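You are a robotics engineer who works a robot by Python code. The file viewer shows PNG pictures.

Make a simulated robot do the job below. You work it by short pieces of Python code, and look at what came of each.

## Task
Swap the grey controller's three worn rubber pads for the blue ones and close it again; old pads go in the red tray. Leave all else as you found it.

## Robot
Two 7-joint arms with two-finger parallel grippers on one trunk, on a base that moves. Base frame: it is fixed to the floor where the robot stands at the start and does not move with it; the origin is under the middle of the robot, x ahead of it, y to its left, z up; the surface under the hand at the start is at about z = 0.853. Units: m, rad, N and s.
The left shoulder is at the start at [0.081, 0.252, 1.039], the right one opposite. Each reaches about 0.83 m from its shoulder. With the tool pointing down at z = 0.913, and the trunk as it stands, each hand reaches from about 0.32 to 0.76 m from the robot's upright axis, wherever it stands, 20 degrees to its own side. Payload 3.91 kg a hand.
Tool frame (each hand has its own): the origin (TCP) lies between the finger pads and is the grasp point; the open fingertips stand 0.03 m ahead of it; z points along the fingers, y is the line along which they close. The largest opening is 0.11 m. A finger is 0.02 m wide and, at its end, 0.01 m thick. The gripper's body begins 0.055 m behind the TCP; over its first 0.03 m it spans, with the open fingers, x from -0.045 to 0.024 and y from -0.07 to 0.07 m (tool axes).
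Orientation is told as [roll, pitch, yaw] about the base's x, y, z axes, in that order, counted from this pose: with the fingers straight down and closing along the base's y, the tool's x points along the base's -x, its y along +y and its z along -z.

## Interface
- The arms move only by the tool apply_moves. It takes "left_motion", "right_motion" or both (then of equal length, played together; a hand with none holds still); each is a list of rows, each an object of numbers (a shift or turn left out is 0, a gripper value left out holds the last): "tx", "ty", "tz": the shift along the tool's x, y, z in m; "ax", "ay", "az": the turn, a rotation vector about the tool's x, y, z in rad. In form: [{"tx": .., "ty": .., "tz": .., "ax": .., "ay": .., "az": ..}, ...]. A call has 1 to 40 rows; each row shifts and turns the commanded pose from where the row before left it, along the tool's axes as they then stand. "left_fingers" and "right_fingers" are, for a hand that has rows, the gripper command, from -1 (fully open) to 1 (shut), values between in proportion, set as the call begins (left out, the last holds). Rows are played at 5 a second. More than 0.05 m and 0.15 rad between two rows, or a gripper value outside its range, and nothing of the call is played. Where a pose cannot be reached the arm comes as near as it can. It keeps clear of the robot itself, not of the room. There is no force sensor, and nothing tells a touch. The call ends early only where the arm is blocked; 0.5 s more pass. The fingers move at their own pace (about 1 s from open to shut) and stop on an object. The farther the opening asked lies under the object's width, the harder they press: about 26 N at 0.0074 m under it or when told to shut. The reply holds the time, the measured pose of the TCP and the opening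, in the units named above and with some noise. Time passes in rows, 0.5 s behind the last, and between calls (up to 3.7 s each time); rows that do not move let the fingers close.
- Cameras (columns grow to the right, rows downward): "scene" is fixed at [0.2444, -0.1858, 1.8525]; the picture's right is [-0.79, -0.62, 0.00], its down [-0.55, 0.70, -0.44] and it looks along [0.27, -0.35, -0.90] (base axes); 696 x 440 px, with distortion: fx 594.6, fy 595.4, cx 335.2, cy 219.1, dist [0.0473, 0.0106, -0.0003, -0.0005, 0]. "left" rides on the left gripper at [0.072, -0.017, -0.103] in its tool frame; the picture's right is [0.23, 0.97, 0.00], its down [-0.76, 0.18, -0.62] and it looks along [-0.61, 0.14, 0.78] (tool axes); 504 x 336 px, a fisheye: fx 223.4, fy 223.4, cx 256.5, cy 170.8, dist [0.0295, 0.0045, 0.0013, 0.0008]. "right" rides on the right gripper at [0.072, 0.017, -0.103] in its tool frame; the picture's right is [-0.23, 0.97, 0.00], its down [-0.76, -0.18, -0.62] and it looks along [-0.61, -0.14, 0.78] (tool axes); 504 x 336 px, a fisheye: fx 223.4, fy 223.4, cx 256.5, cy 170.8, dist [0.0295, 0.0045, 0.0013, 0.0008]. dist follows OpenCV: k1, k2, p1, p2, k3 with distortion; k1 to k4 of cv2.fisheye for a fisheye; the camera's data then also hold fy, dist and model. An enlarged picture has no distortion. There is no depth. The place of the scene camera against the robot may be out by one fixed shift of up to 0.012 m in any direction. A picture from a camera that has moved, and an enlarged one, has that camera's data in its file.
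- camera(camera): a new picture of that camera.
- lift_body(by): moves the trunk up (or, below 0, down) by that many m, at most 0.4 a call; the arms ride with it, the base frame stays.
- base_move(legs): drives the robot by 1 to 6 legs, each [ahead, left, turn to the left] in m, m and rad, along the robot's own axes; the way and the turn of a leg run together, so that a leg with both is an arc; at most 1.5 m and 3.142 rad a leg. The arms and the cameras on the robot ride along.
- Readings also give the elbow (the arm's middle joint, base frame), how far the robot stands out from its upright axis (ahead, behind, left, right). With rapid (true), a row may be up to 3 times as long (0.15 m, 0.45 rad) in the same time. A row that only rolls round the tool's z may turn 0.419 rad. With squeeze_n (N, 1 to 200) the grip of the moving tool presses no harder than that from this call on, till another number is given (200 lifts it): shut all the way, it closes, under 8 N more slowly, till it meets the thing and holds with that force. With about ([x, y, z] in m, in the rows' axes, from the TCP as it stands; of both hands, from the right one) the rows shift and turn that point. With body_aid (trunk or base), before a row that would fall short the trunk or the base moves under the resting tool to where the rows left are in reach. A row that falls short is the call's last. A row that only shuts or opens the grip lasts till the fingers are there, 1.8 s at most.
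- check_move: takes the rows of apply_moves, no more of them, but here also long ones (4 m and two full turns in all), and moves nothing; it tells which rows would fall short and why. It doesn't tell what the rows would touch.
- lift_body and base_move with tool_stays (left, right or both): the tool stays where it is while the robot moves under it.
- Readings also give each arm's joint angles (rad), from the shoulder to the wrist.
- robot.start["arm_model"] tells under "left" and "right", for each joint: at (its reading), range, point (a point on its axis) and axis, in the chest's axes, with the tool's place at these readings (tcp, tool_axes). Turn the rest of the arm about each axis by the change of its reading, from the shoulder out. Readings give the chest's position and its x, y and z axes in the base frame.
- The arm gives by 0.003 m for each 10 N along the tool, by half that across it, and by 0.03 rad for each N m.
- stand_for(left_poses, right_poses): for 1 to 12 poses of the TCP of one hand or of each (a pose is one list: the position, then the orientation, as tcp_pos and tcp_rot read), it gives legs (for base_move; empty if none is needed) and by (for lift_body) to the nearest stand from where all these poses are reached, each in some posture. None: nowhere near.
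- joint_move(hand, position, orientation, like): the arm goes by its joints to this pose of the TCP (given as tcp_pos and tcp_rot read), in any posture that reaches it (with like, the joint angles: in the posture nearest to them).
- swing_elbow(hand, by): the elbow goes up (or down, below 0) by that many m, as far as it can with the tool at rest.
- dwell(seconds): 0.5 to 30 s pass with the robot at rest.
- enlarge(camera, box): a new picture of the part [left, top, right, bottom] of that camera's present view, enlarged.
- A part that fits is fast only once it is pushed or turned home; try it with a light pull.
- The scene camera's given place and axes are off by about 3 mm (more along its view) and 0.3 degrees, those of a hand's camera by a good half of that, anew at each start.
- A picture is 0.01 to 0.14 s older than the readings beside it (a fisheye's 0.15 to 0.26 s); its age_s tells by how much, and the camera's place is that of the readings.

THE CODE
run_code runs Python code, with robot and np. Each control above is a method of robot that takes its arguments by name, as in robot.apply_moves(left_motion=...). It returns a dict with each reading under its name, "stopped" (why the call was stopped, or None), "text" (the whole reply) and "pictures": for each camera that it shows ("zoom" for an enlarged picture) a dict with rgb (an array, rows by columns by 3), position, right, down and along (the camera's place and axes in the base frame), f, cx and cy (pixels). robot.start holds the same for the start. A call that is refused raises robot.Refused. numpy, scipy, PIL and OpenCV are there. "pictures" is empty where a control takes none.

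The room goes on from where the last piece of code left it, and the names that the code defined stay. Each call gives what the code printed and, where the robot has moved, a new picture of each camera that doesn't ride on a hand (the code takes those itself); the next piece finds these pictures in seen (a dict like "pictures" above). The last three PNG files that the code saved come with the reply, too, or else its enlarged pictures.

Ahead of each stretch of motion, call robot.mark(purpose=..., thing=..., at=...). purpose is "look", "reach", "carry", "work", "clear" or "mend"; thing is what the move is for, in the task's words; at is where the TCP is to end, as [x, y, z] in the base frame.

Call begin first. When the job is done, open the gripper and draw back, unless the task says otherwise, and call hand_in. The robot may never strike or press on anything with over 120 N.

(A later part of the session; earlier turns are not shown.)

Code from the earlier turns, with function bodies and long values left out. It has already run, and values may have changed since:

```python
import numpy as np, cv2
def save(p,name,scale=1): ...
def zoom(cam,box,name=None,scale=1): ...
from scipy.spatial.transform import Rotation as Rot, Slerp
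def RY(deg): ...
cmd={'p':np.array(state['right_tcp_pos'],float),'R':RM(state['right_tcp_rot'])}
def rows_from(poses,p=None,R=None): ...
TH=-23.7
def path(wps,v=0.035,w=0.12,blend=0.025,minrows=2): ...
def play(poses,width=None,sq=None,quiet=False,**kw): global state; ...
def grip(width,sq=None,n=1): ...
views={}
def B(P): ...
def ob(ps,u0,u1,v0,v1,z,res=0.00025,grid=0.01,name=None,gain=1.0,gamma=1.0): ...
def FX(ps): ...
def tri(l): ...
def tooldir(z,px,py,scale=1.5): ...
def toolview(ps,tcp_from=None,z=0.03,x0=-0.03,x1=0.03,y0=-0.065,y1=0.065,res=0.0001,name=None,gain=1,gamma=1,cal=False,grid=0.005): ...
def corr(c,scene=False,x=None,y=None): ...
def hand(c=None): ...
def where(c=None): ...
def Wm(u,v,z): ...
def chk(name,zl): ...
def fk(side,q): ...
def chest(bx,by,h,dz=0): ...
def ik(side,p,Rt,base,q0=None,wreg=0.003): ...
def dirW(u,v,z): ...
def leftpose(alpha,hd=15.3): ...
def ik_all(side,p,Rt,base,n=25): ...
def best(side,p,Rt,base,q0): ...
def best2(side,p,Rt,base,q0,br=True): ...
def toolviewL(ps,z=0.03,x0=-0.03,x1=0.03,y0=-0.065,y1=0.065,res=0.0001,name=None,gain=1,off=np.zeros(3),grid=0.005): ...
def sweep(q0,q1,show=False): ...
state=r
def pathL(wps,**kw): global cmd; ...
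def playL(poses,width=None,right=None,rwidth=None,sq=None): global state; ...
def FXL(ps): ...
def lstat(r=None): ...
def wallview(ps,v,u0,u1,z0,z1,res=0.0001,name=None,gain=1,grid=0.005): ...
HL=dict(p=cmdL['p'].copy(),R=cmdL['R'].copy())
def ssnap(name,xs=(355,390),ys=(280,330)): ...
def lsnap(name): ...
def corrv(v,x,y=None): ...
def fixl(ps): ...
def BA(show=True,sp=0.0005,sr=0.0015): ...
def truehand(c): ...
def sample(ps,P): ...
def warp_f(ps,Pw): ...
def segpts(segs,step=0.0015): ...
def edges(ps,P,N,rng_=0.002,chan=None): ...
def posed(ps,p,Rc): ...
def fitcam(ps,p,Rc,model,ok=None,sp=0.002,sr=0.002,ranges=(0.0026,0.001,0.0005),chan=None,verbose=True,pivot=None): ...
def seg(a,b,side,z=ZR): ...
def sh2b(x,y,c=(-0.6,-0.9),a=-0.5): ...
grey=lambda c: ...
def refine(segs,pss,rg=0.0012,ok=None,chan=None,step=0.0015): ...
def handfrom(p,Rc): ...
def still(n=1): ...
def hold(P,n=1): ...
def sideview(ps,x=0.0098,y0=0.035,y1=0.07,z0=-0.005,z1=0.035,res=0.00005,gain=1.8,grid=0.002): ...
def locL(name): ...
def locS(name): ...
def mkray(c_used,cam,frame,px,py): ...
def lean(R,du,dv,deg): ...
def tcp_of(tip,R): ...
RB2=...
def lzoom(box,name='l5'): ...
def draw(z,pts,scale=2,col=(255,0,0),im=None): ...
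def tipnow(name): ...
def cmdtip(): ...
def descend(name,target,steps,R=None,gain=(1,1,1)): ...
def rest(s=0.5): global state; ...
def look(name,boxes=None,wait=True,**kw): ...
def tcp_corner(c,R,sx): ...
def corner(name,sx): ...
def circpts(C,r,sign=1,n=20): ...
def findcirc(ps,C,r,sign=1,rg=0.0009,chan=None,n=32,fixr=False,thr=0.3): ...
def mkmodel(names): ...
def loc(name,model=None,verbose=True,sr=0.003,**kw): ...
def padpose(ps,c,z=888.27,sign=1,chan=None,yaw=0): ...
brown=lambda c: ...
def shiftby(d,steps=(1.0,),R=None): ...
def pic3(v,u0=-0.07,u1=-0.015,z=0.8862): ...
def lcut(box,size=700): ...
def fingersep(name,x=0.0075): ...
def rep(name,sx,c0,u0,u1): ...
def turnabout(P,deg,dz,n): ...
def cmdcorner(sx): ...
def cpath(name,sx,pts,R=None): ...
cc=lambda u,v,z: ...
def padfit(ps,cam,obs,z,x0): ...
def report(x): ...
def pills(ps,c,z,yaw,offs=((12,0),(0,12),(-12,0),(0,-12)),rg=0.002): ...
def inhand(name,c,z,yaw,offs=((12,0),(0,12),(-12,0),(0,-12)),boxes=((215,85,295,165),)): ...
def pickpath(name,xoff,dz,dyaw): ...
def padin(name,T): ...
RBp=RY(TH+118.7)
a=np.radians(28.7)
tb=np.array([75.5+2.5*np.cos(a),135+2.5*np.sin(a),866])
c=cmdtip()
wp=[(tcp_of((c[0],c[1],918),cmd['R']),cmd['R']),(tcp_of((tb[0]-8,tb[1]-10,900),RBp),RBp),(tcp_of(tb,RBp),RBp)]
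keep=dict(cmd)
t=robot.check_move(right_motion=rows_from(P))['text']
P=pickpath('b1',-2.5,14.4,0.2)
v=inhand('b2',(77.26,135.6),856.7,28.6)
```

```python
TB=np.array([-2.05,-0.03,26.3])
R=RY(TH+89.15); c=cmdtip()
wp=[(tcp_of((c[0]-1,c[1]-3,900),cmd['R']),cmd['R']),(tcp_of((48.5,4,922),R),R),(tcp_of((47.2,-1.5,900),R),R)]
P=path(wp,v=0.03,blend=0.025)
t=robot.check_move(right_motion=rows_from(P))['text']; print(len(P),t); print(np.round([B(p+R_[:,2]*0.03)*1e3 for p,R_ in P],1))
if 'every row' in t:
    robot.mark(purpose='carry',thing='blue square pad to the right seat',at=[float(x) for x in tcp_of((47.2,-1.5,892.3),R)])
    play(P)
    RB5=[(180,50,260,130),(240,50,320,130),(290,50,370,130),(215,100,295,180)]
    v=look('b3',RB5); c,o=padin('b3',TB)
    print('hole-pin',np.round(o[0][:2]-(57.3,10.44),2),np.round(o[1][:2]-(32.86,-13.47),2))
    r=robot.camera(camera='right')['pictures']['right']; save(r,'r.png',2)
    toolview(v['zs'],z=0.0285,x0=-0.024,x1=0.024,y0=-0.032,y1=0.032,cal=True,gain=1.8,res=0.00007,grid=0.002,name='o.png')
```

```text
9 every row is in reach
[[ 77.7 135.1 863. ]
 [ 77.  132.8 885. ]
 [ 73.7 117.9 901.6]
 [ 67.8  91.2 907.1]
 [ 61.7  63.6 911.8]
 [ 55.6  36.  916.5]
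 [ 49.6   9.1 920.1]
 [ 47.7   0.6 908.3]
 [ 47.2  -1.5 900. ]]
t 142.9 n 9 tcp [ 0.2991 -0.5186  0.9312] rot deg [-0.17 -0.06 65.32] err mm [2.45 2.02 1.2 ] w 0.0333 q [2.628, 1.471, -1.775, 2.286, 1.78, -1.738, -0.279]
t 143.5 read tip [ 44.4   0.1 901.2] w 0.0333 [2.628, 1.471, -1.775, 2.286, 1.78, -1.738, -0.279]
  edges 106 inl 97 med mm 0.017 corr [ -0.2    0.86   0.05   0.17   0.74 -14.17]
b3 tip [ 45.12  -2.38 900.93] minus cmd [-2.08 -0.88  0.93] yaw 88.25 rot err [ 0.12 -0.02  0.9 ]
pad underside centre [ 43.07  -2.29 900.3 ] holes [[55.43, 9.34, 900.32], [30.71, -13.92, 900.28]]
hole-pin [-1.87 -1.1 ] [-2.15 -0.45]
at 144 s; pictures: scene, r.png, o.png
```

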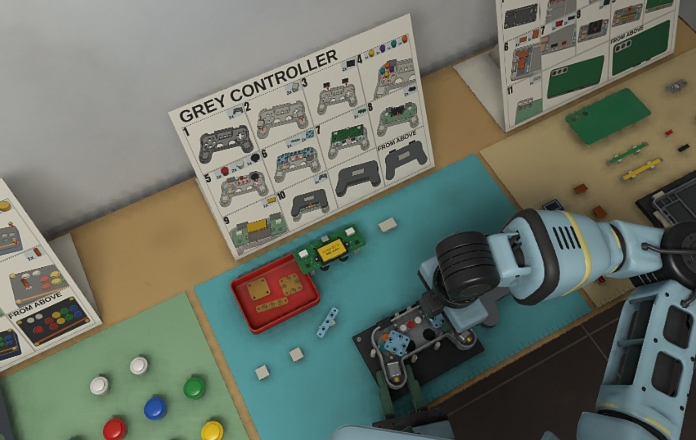

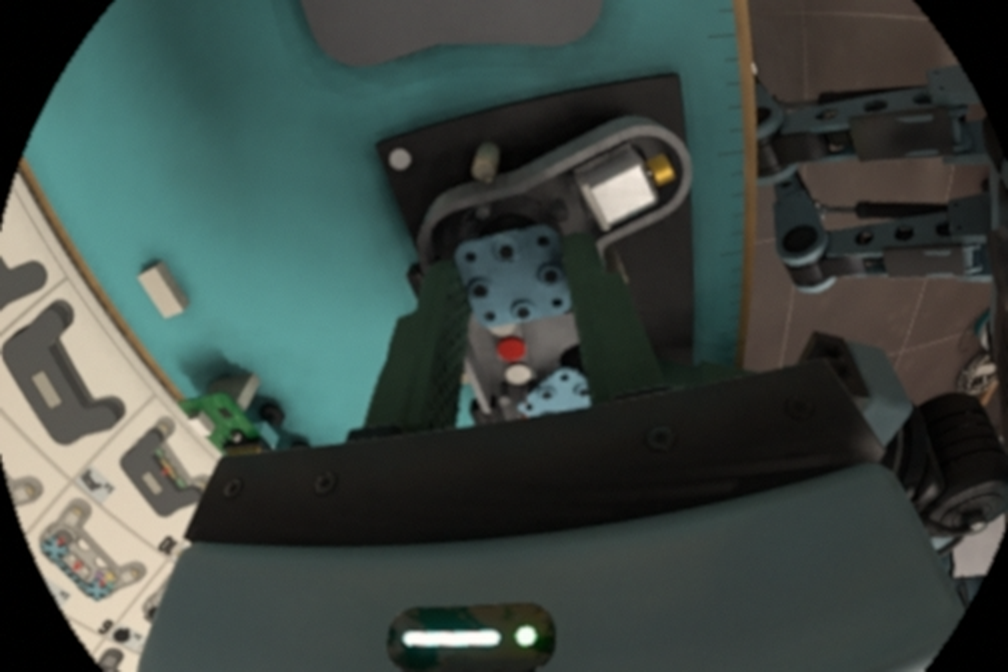

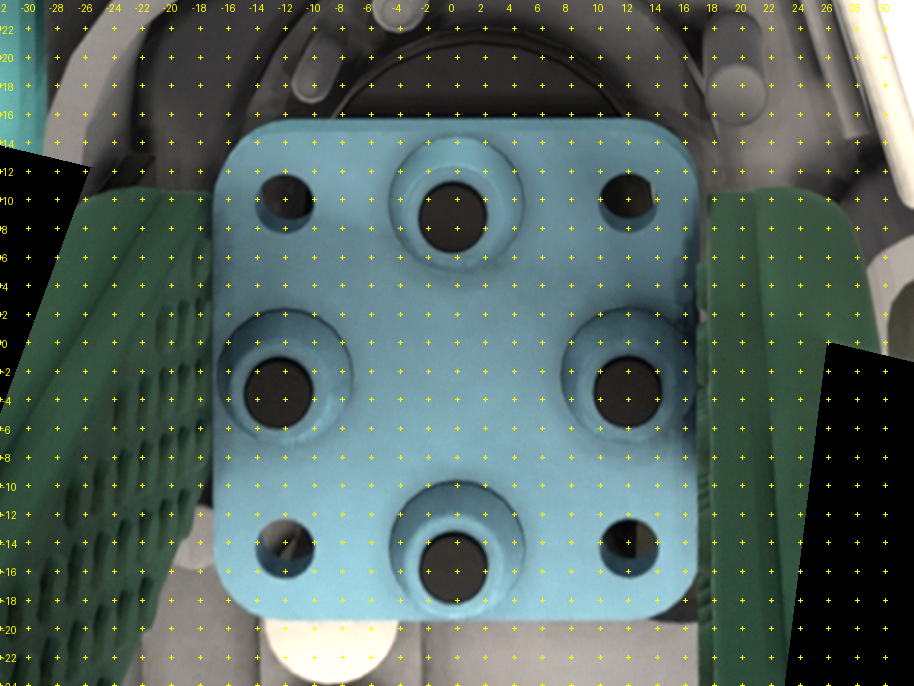

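```python
save(lcut([240,50,420,170],900),'l.png')
zoom('scene',[350,280,490,400],'s.png',1.4)
save(lcut([240,60,320,140],900),'l2.png')
lstat(); print(state['text'])
```

```text
L tip [-63.3 -37.6 875.9] rot err [-0.91  0.14  0.11] w 0.0337
t: 143.5
left_tcp_pos: [0.2859, -0.3863, 0.8841]
left_tcp_rot: [0.009, 1.294, 2.452]
left_grip_width: 0.0337
left_joint angles: [1.833, -0.246, -1.742, 1.927, -0.042, -1.478, -1.623]
left_elbow: [0.2936, 0.0033, 0.9345]
right_tcp_pos: [0.2991, -0.5187, 0.9312]
right_tcp_rot: [-0.003, -0.003, 1.14]
right_grip_width: 0.0333
right_joint angles: [2.628, 1.471, -1.775, 2.286, 1.78, -1.738, -0.279]
right_elbow: [0.0784, -0.7268, 1.0624]
trunk travel left (down, up): [-0.303, 0.211]
robot x, y, heading: [-0.0771, -0.1543, 0.031]
stands out: [0.455, 0.315, 0.318, 0.649]
chest position: [-0.0154, -0.1496, 1.0532]
chest axes: [[0.8337, 0.0269, -0.5515], [-0.032, 0.9995, 0.0003], [0.5512, 0.0174, 0.8342]]
at 144 s; pictures: l.png, s.png, l2.png
```

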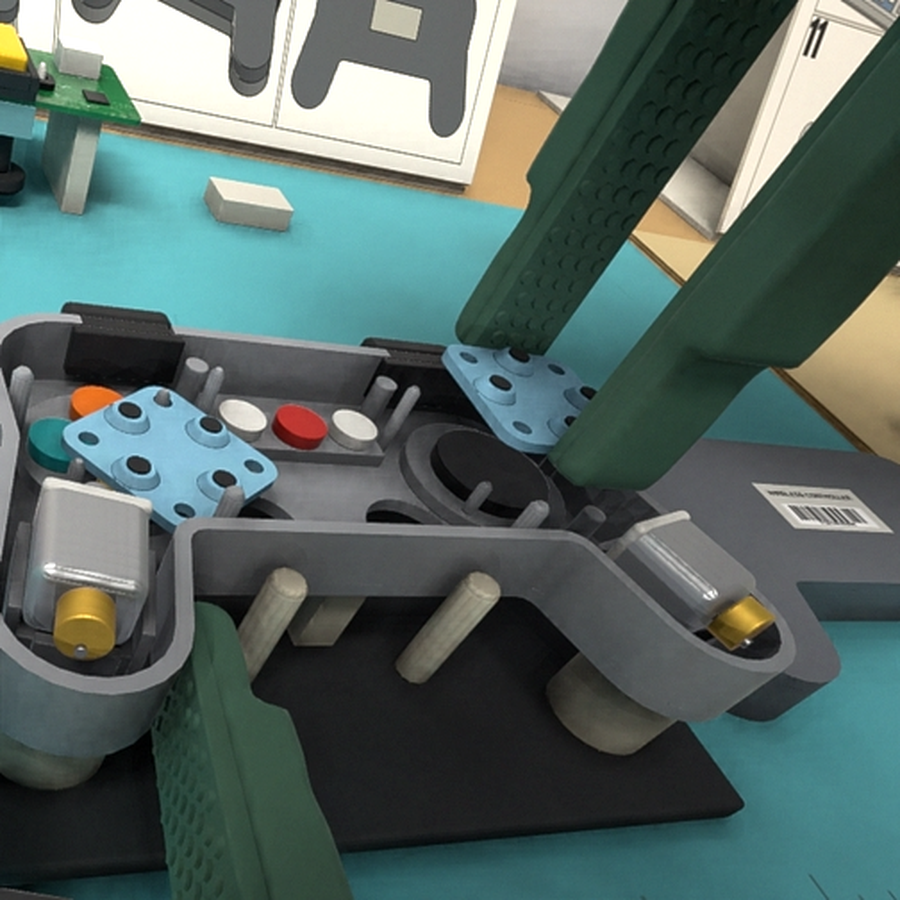

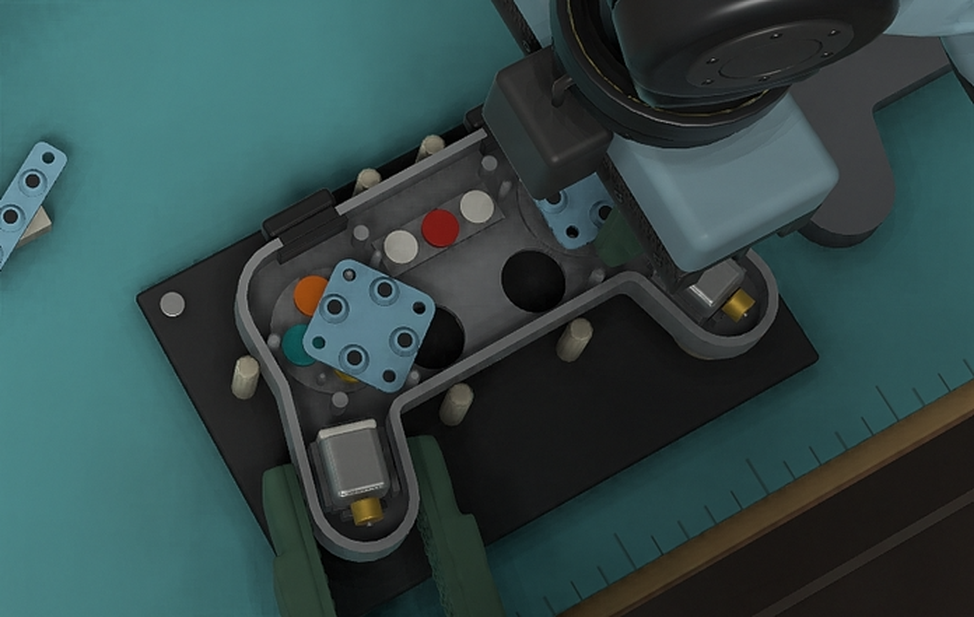

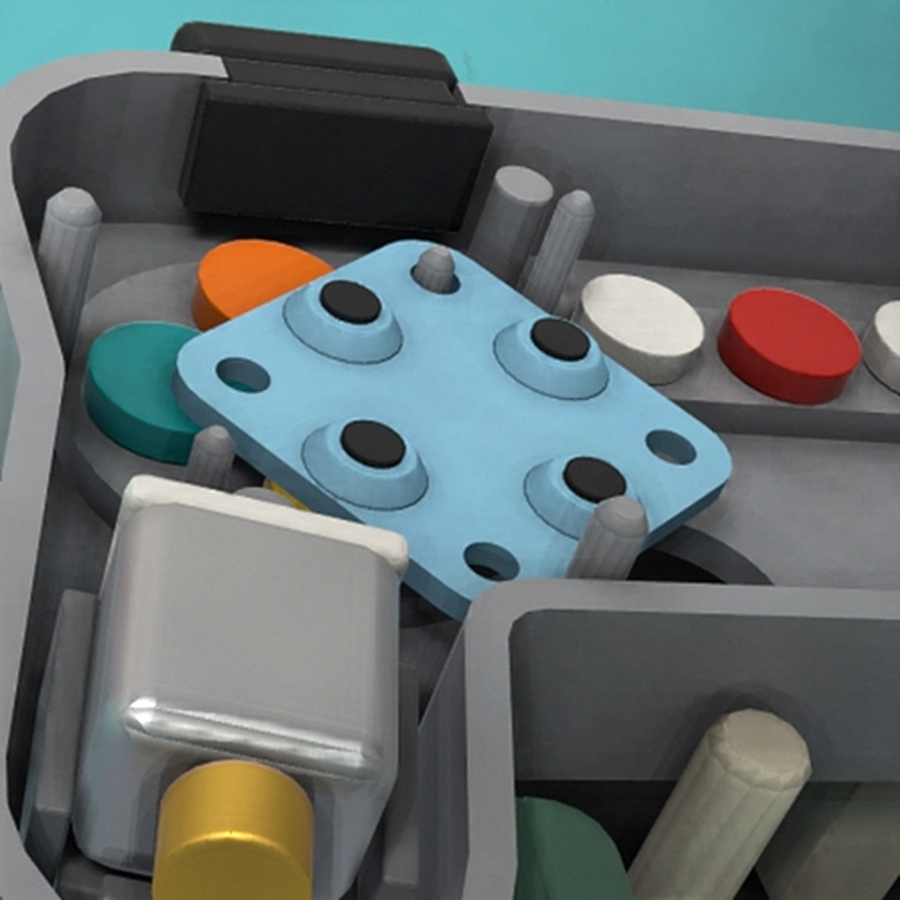

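```python
ssnap('s6'); ps=locS('s6')
p5,R5=views['s5']['cam']; p6,R6=views['s6']['cam']
# shell motion: a point X in the shell frame lies in the old frame at
def moved(X,a=('s5','s6')):
    p5,R5=views[a[0]]['cam']; p6,R6=views[a[1]]['cam']; return p5+R5.T@(R6@(X-p6))
for q in ((-65,-55,891),(65,-55,891),(-60,28,891),(60,28,891),(0,0,891)):
    print(q,np.round(B(moved(Wm(*q)))*1e3-q,2))
print(pills(ps,(-37.5,-5.3),888.3,35.0))
ob(ps,-0.095,0.095,-0.08,0.045,0.8862,res=0.00016,name='o.png',gain=1.7,grid=0.005)
print({k:robot.start[k] for k in robot.start if 'chest' in k or 'trunk' in k})
ps0=FX([robot.camera(camera='scene')['pictures']['scene']]); save(ps0[0],'scene.png',1.6)
```

```text
edges 403 inl 370 med mm 0.022 corr [ -0.43   0.39  -0.13   0.03   9.04 -15.17]
(-65, -55, 891) [ 1.26 -1.24  0.59]
(65, -55, 891) [1.22 1.86 0.29]
(-60, 28, 891) [-0.72 -1.14  1.01]
(60, 28, 891) [-0.75  1.72  0.74]
(0, 0, 891) [-0.07  0.29  0.73]
(array([-37.28173523,  -5.41080527]), np.float64(35.11339728259945), np.float64(1.0010493451304416), 4)
{'trunk travel left (down, up)': [-0.3, 0.214], 'chest position': [0.0641, -0.0003, 1.0487], 'chest axes': [[0.8328, 0.0, -0.5536], [0.0, 1.0, 0.0], [0.5536, 0.0, 0.8328]]}
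at 144 s; pictures: o.png, scene.png
```

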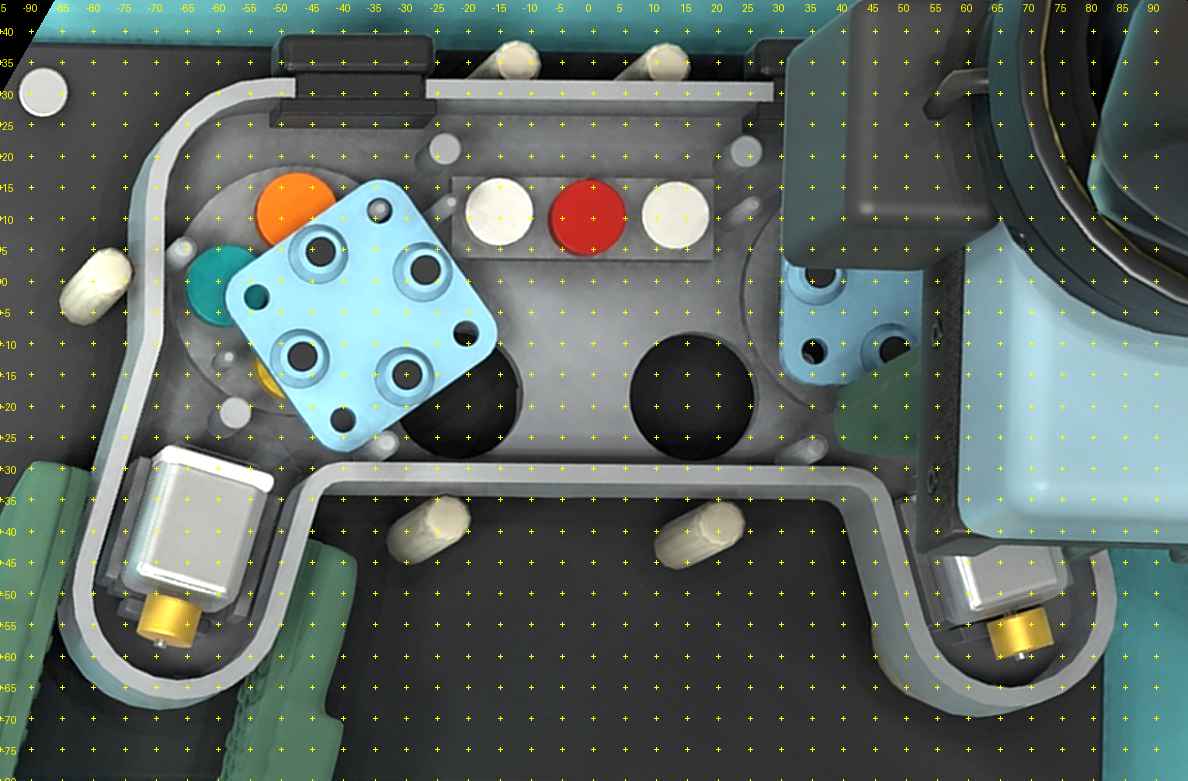

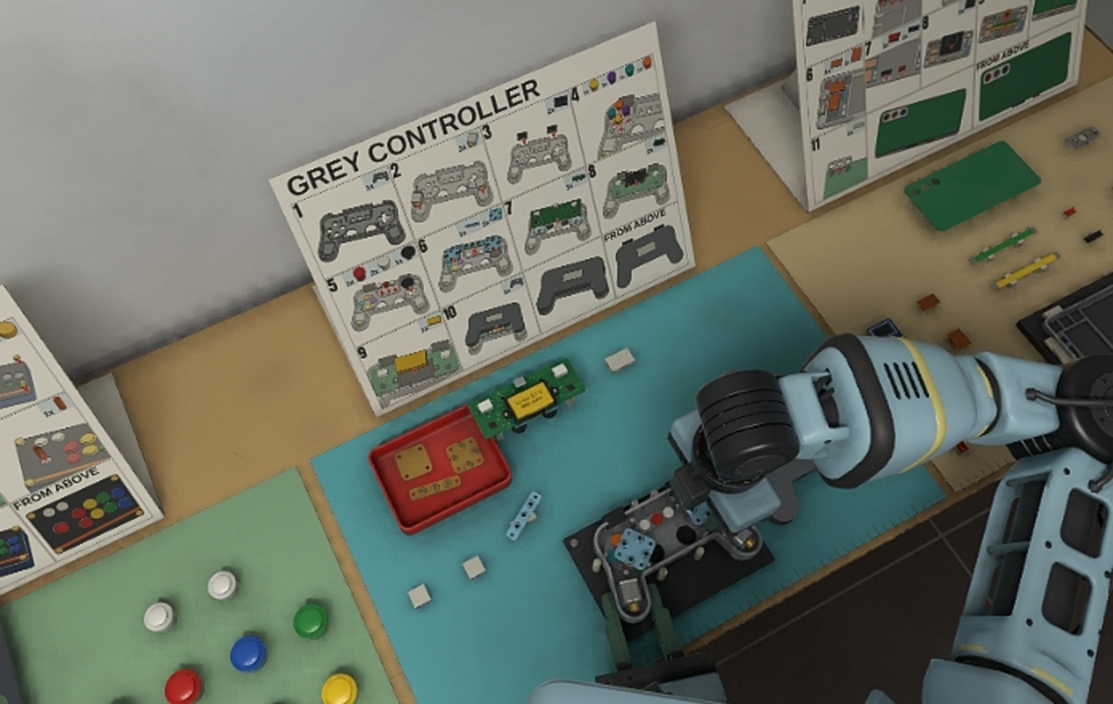

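```python
am=robot.start['arm_model']; print(am['left'].keys() if isinstance(am['left'],dict) else type(am['left']))
print(str(am['left'])[:900])
```

```text
dict_keys(['at', 'range', 'point', 'axis', 'slides', 'tcp', 'tool_axes'])
{'at': [2.43805, 0.1316, -1.36694, 1.39714, -1.32854, 1.84848, -1.81322], 'range': [[-1.15192, 2.96706], [-0.40143, 2.56563], [-2.56563, 2.56563], [0.03491, 2.51327], [-2.86234, 2.86234], [-2.00713, 2.00713], [-3.00197, 3.00197]], 'point': [[0.02, 0.182, 0.0], [0.02, 0.252, 0.0], [0.084, 0.2651, 0.0755], [0.2313, 0.2665, 0.2584], [0.2546, 0.1837, 0.3146], [0.2631, -0.0114, 0.389], [0.2936, -0.0114, 0.3432]], 'axis': [[0.0, -1.0, 0.0], [-0.7625, 0.0, 0.647], [-0.6414, -0.1311, -0.7559], [0.7639, -0.2008, -0.6133], [-0.0406, 0.9335, -0.3561], [0.8085, 0.2401, 0.5373], [-0.5535, 0.0, 0.8328]], 'slides': [False, False, False, False, False, False, False], 'tcp': [0.3683, -0.0114, 0.2308], 'tool_axes': [[-0.8328, -0.0001, -0.5535], [-0.0001, 1.0, -0.0001], [0.5535, 0.0, -0.8328]]}
at 144 s; pictures: none, as the robot has not moved
```

```python
def fk(side,q):
    m=am[side]; Rr=np.eye(3); t=np.zeros(3)
    for qi,q0,p,a in zip(q,m['at'],m['point'],m['axis']):
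        a=np.array(a)/np.linalg.norm(a); Q=Rot.from_rotvec(a*(qi-q0)).as_matrix(); p=np.array(p)
        t=t+Rr@(p-Q@p); Rr=Rr@Q
    return Rr@np.array(m['tcp'])+t
CA=np.array(state['chest axes']).T; cp=np.array(state['chest position'])
for nm,q in [('L t98',[1.826,-0.25,-1.745,1.922,-0.047,-1.489,-1.623]),('L t99',[1.827,-0.248,-1.745,1.922,-0.047,-1.484,-1.623]),('L now',state['left_joint angles'])]:
    print(nm,np.round(B(cp+CA@fk('left',q))*1e3,1))
print('read now',np.round(B(np.array(state['left_tcp_pos']))*1e3,1),'t99 ~',np.round(B(Wm(-64.5,-36.2,874.6)-HL['R'][:,2]*0.03)*1e3,1))
for nm,q,p in [('t132.8',[2.618,1.157,-1.85,2.227,1.808,-1.578,-0.065],[0.3361,-0.4344,0.9232]),('t136.9',[2.536,1.326,-1.881,1.768,1.674,-1.611,-1.192],[0.412,-0.6039,0.8951]),('t139.5',[2.508,1.335,-1.885,1.784,1.655,-1.581,-1.192],[0.4079,-0.6031,0.8826]),('now',state['right_joint angles'],state['right_tcp_pos']),('t102',[2.712,1.115,-2.018,2.243,1.758,-1.991,-0.059],[0.2993,-0.5125,0.9304])]:
    print(nm,np.round((cp+CA@fk('right',q)-np.array(p))*1e3,1))
print(am['right']['range'])
```

```text
L t98 [-72.8 -65.4 881.9]
L t99 [-72.9 -65.  881.9]
L now [-72.4 -65.4 884.1]
read now [-71.5 -65.3 884.1] t99 ~ [-72.2 -64.  882.9]
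t132.8 [0.2 2.1 1.9]
t136.9 [-0.7  1.2  4.3]
t139.5 [1.6 0.8 3.3]
now [-1.3  1.3  1.9]
t102 [-0.3  2.2  2.5]
[[-1.15192, 2.96706], [-0.40143, 2.56563], [-2.56563, 2.56563], [0.03491, 2.51327], [-2.86234, 2.86234], [-2.00713, 2.00713], [-3.00197, 3.00197]]
at 144 s; pictures: none, as the robot has not moved
```

```python
robot.mark(purpose='mend',thing='front shell (let it rest freely in its jig)',at=[float(x) for x in HL['p']])
playL([(HL['p'],HL['R'])],width=0.044)
v=look('b4',RB5); c,o=padin('b4',TB)
print('hole-pin',np.round(o[0][:2]-(57.3,10.44),2),np.round(o[1][:2]-(32.86,-13.47),2))
ssnap('s7'); ps=locS('s7')
for q in ((-65,-55,891),(65,-55,891),(-60,28,891),(60,28,891),(0,0,891)):
    print(q,np.round(B(moved(Wm(*q),('s5','s7')))*1e3-q,2))
ob(ps,-0.095,0.095,-0.08,0.045,0.8862,res=0.00016,name='o.png',gain=1.7,grid=0.005)
ob(v['ps'],0.02,0.09,-0.07,0.035,0.8888,res=0.0001,name='o2.png',gain=2.0,grid=0.002); lstat()
```

```text
t 144.3 L tip [-65.1 -36.7 874.9] cmd tip [-64.8 -36.3 874.8] rot err [ 0.2   0.03 -0.16] w 0.0435 [1.829, -0.251, -1.74, 1.923, -0.044, -1.496, -1.621] elbow [-0.428 -0.211  0.936]
t 144.8 read tip [ 44.    0.2 901.2] w 0.0333 [2.628, 1.471, -1.775, 2.286, 1.78, -1.738, -0.279]
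  edges 107 inl 100 med mm 0.014 corr [ -0.14   0.96   0.22   1.62  -1.69 -11.93]
b4 tip [ 44.66  -2.13 901.08] minus cmd [-2.54 -0.63  1.08] yaw 88.37 rot err [ 0.21 -0.13  0.78]
pad underside centre [ 42.61  -2.04 900.46] holes [[54.95, 9.62, 900.47], [30.28, -13.69, 900.44]]
hole-pin [-2.35 -0.82] [-2.58 -0.22]
  edges 406 inl 376 med mm 0.026 corr [ -0.44   0.5    0.44  -0.02   0.09 -13.83]
(-65, -55, 891) [ 1.29 -1.07  0.14]
(65, -55, 891) [1.26 1.85 0.3 ]
(-60, 28, 891) [-0.58 -0.98 -0.1 ]
(60, 28, 891) [-0.61  1.72  0.05]
(0, 0, 891) [0.04 0.38 0.06]
L tip [-64.9 -36.8 874.9] rot err [ 0.08  0.03 -0.16] w 0.0435
at 145 s; pictures: scene, o.png, o2.png
```

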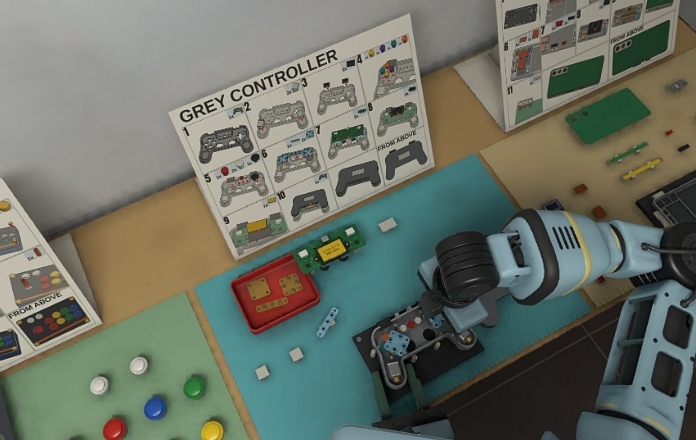

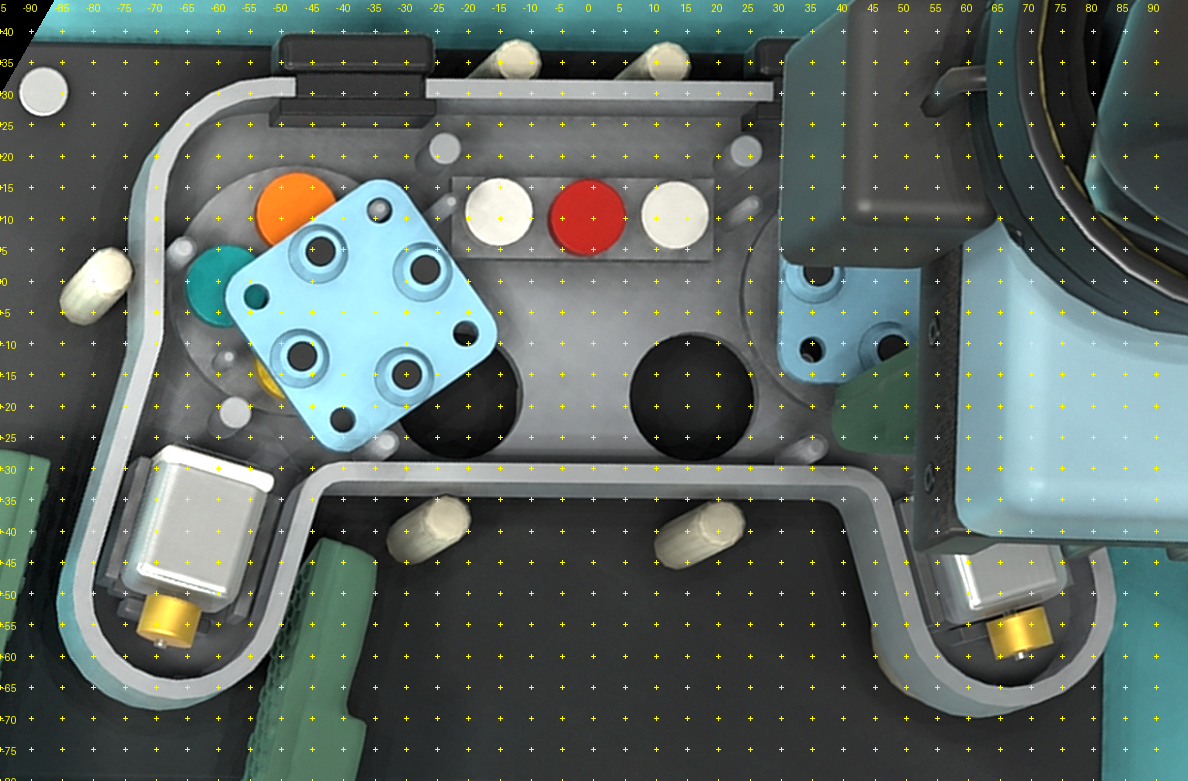

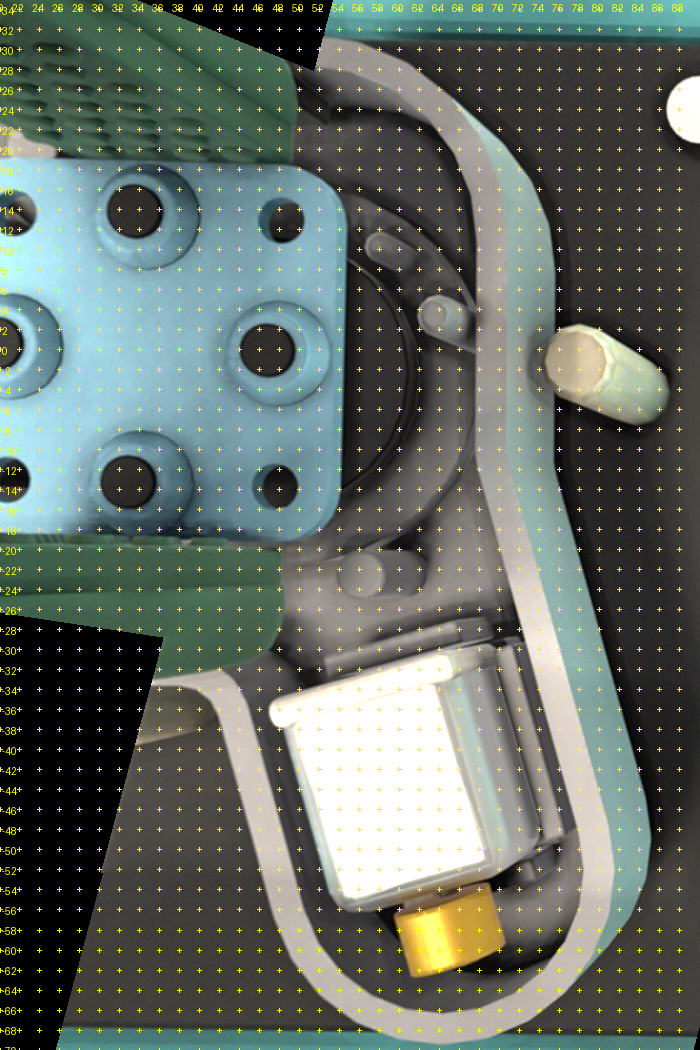

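```python
SH=dict(a=1.29,d=np.array([0.04,0.38]))
def S2B(p):
    a=np.radians(SH['a']); p=np.array(p,float); q=p.copy(); q[0]=p[0]*np.cos(a)-p[1]*np.sin(a)+SH['d'][0]; q[1]=p[0]*np.sin(a)+p[1]*np.cos(a)+SH['d'][1]; return q
R=RY(TH+90.4)
P=[(tcp_of(t,R),R) for t in ((47.7,-0.5,898.8),(47.7,-0.2,896.8))]
robot.mark(purpose='carry',thing='blue square pad onto the right pins',at=[float(x) for x in tcp_of((47.3,-0.1,892.3),R)])
play(P); v=look('b5',RB5); c,o=padin('b5',TB)
print('hole-pin',np.round(o[0][:2]-(57.3,10.44),2),np.round(o[1][:2]-(32.86,-13.47),2),'offset',np.round(S2B(tipnow('b5'))-cmdtip(),2))
```

```text
t 146.0 n 2 tcp [ 0.2973 -0.5212  0.928 ] rot deg [-0.17 -0.11 66.52] err mm [-0.34  0.4   1.2 ] w 0.0333 q [2.618, 1.482, -1.777, 2.288, 1.77, -1.731, -0.312]
t 146.5 read tip [ 47.4  -0.6 898.1] w 0.0333 [2.618, 1.482, -1.777, 2.288, 1.77, -1.731, -0.312]
  edges 112 inl 107 med mm 0.016 corr [ -1.91   0.78  -0.07   0.79  -0.77 -10.68]
b5 tip [ 47.02  -1.8  896.95] minus cmd [-0.68 -1.6   0.15] yaw 89.73 rot err [ 0.19 -0.15  0.67]
pad underside centre [ 44.97  -1.76 896.33] holes [[57.03, 10.19, 896.33], [32.91, -13.7, 896.32]]
hole-pin [-0.27 -0.25] [ 0.05 -0.23] offset [-0.61 -0.16  0.15]
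at 147 s; pictures: scene, 847_zoom.png, 848_zoom.png, 849_zoom.png
```

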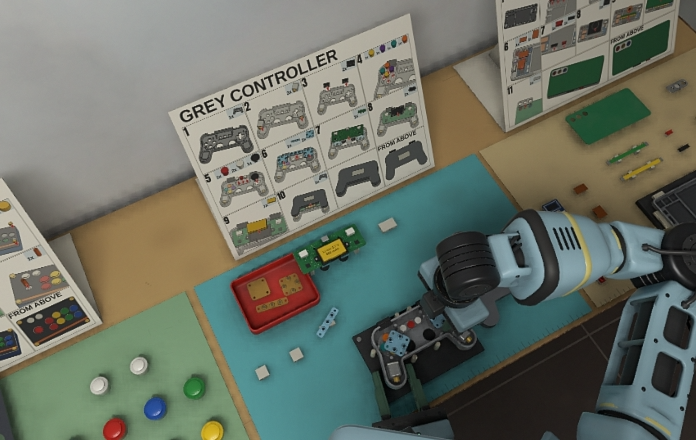

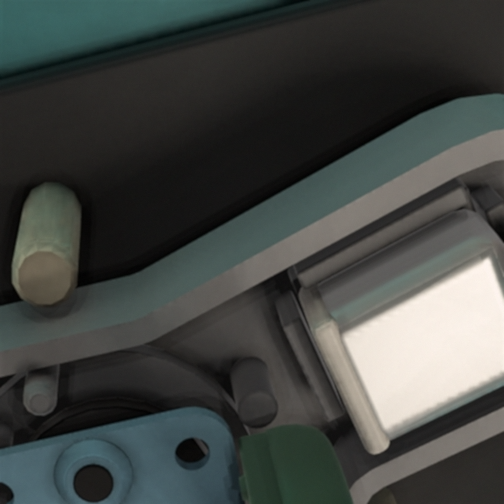

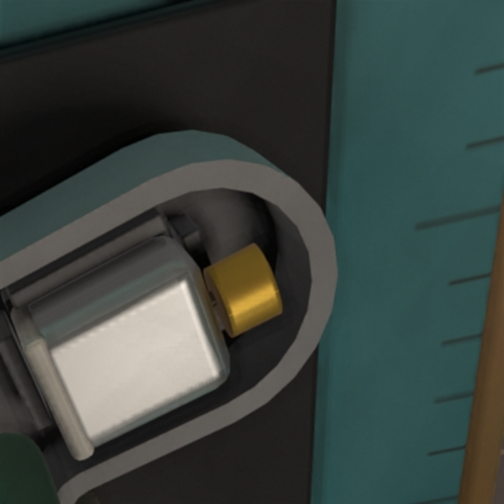

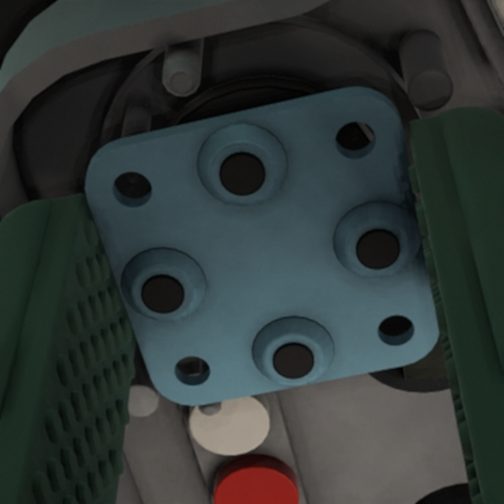

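```python
P=[(tcp_of(t,R),R) for t in ((47.75,-0.05,894.0),(47.75,0.0,892.2))]
play(P); v=look('b6',RB5); c,o=padin('b6',TB)
print('hole-pin',np.round(o[0][:2]-(57.3,10.44),2),np.round(o[1][:2]-(32.86,-13.47),2),'offset',np.round(S2B(tipnow('b6'))-cmdtip(),2))
ob(v['ps'],0.02,0.08,-0.04,0.035,0.8888,res=0.0001,name='o2.png',gain=2.0,grid=0.002)
save(lcut([310,70,390,150],900),'l.png')
```

```text
t 147.2 n 2 tcp [ 0.2976 -0.5217  0.9237] rot deg [-0.17 -0.11 66.52] err mm [-0.21  0.02  1.5 ] w 0.0333 q [2.608, 1.487, -1.782, 2.292, 1.758, -1.723, -0.318]
t 147.7 read tip [ 47.7  -0.2 893.7] w 0.0333 [2.608, 1.487, -1.782, 2.292, 1.758, -1.723, -0.316]
  edges 114 inl 112 med mm 0.019 corr [ -0.14   0.44   0.26   0.21  -1.   -12.  ]
b6 tip [ 48.08  -1.63 892.23] minus cmd [ 0.33 -1.63  0.03] yaw 89.74 rot err [ 0.17 -0.15  0.66]
pad underside centre [ 46.02  -1.58 891.6 ] holes [[58.08, 10.36, 891.6], [33.97, -13.53, 891.6]]
hole-pin [ 0.78 -0.08] [ 1.11 -0.06] offset [ 0.39 -0.16  0.03]
at 148 s; pictures: scene, o2.png, l.png
```

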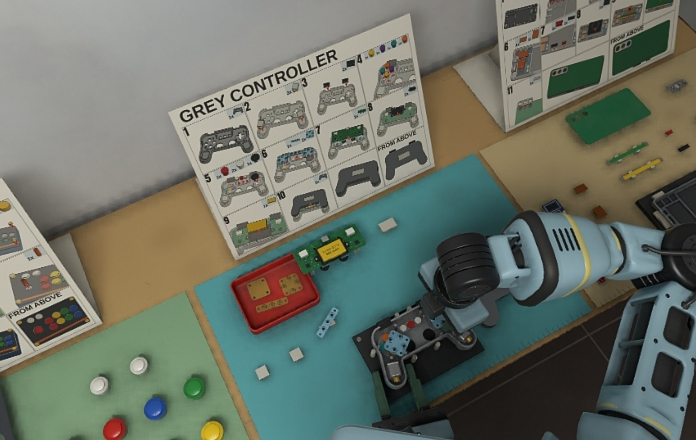

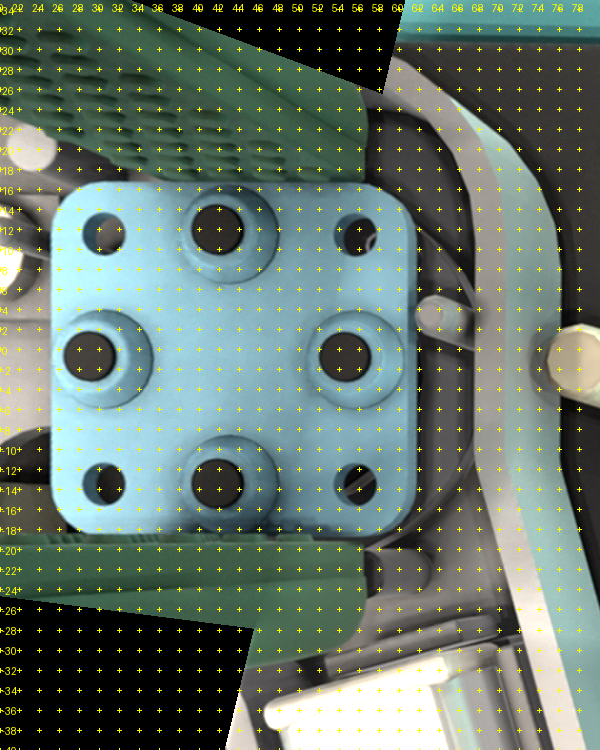

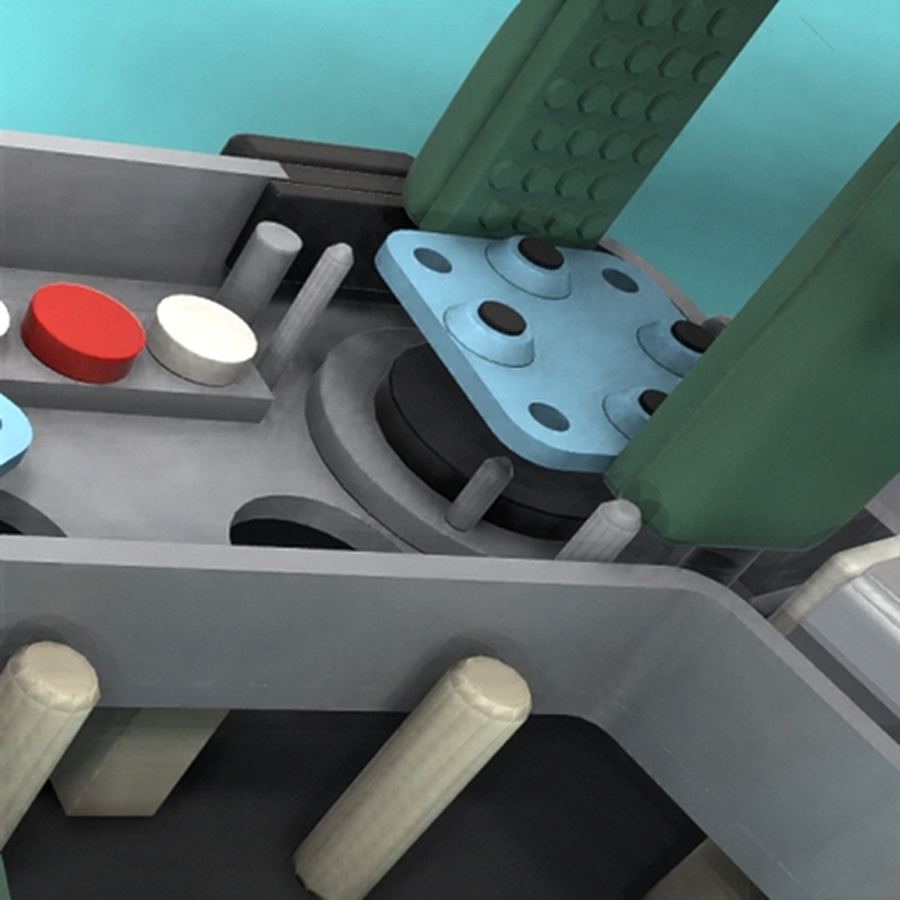

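```python
play([(tcp_of((46.9,0.05,892.2),R),R)]); v=look('b7',RB5); c,o=padin('b7',TB)
e=np.array([o[0][:2]-(57.3,10.44),o[1][:2]-(32.86,-13.47)]); print('hole-pin',np.round(e,2))
if np.linalg.norm(e,axis=1).max()<0.85:
    robot.mark(purpose='clear',thing='blue square pad on the right pins',at=[float(x) for x in cmd['p']])
    grip(0.0368,n=1)
    v=look('b8',RB5); print(pills(v['ps'],(45.1,-1.5),888.3,-0.5))
ob(v['ps'],0.02,0.08,-0.04,0.035,0.8862,res=0.0001,name='o2.png',gain=2.0,grid=0.002)
save(lcut([310,70,390,150],900),'l.png')
```

```text
t 148.2 n 1 tcp [ 0.298  -0.5219  0.9224] rot deg [-0.17 -0.11 66.52] err mm [-0.19 -0.94  0.2 ] w 0.0333 q [2.608, 1.485, -1.782, 2.29, 1.758, -1.721, -0.314]
t 148.7 read tip [ 47.8   0.3 892.3] w 0.0333 [2.608, 1.485, -1.782, 2.29, 1.758, -1.721, -0.316]
  edges 114 inl 111 med mm 0.021 corr [-1.55  1.67  0.57  0.8  -0.9  -9.87]
b7 tip [ 47.21  -1.13 892.25] minus cmd [ 0.31 -1.18  0.05] yaw 89.73 rot err [ 0.21 -0.12  0.67]
pad underside centre [ 45.16  -1.09 891.62] holes [[57.21, 10.86, 891.64], [33.1, -13.03, 891.6]]
hole-pin [[-0.09  0.42]
 [ 0.24  0.44]]
t 149.3 n 1 tcp [ 0.298  -0.5219  0.9224] rot deg [-0.17 -0.11 66.52] err mm [-0.19 -0.94  0.2 ] w 0.0366 q [2.608, 1.485, -1.782, 2.29, 1.758, -1.721, -0.316]
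t 149.8 read tip [ 47.8   0.3 892.3] w 0.0366 [2.608, 1.485, -1.782, 2.29, 1.758, -1.721, -0.316]
  edges 121 inl 102 med mm 0.025 corr [-1.04  1.94  0.49  1.87 -0.26 18.71]
b8 tip [ 46.39   0.62 892.11] minus cmd [-0.51  0.57 -0.09] yaw 91.37 rot err [ 0.15 -0.16 -0.97]
(array([45.87654136, -1.20581419]), np.float64(-0.20283844621337566), np.float64(1.0002675204908336), 4)
at 150 s; pictures: scene, o2.png, l.png
```

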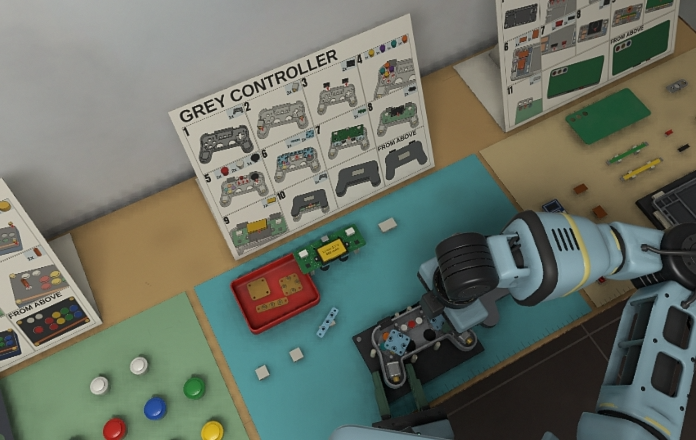

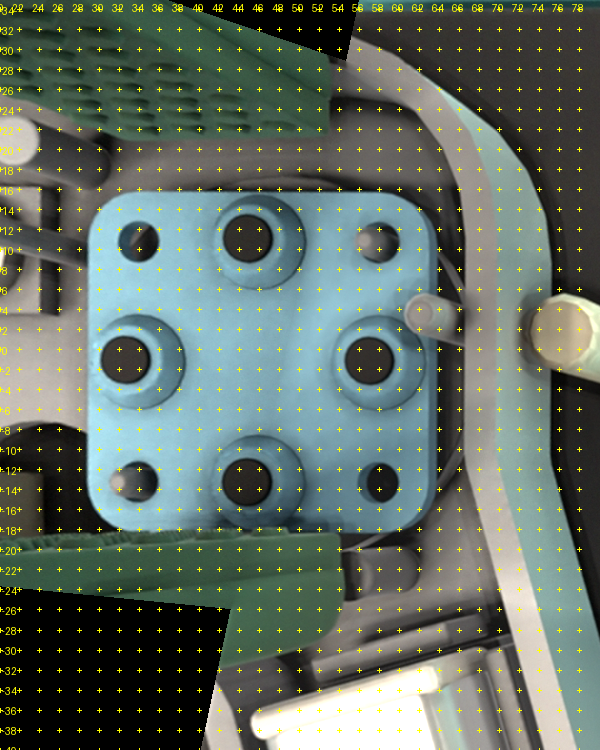

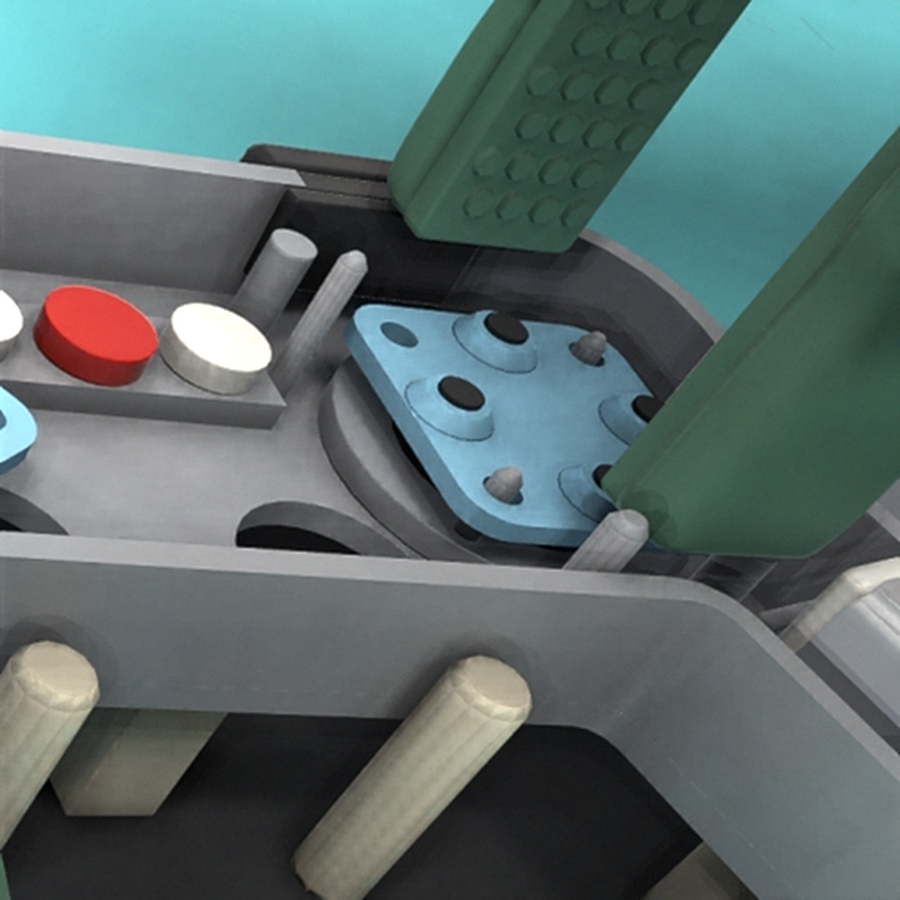

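```python
def shellpose(name):
    ssnap(name); ps=locS(name)
    Q=np.array([(-65,-55,891),(65,-55,891),(-60,28,891),(60,28,891)],float); M=np.array([B(moved(Wm(*q),('s5',name)))*1e3 for q in Q])
    a=Q[:,0]+1j*Q[:,1]; b=M[:,0]+1j*M[:,1]; k=((b-b.mean())*np.conj(a-a.mean())).sum(); k/=abs(k); d=b.mean()-k*a.mean()
    SH['a']=np.degrees(np.angle(k)); SH['d']=np.array([d.real,d.imag]); print('shell turn',round(SH['a'],2),'shift',np.round(SH['d'],2),'dz',np.round(M[:,2]-891,2)); return ps
ps=shellpose('s8'); print(pills(ps,(-37.5,-5.3),888.3,35.0))
ob(ps,-0.095,0.095,-0.08,0.045,0.8862,res=0.00016,name='o.png',gain=1.7,grid=0.005); lstat()
save(lcut([340,95,385,140],900),'l.png')
```

```text
edges 407 inl 363 med mm 0.024 corr [ 0.06  0.79  0.6   0.    4.08 14.28]
shell turn -0.32 shift [ 0.84 -0.  ] dz [-0.07 -0.11 -0.01 -0.05]
(array([-37.18575498,  -4.95826191]), np.float64(34.62310237542797), np.float64(1.0012077670877042), 4)
L tip [-64.9 -36.9 874.9] rot err [ 0.08  0.03 -0.16] w 0.0435
at 150 s; pictures: o.png, l.png
```

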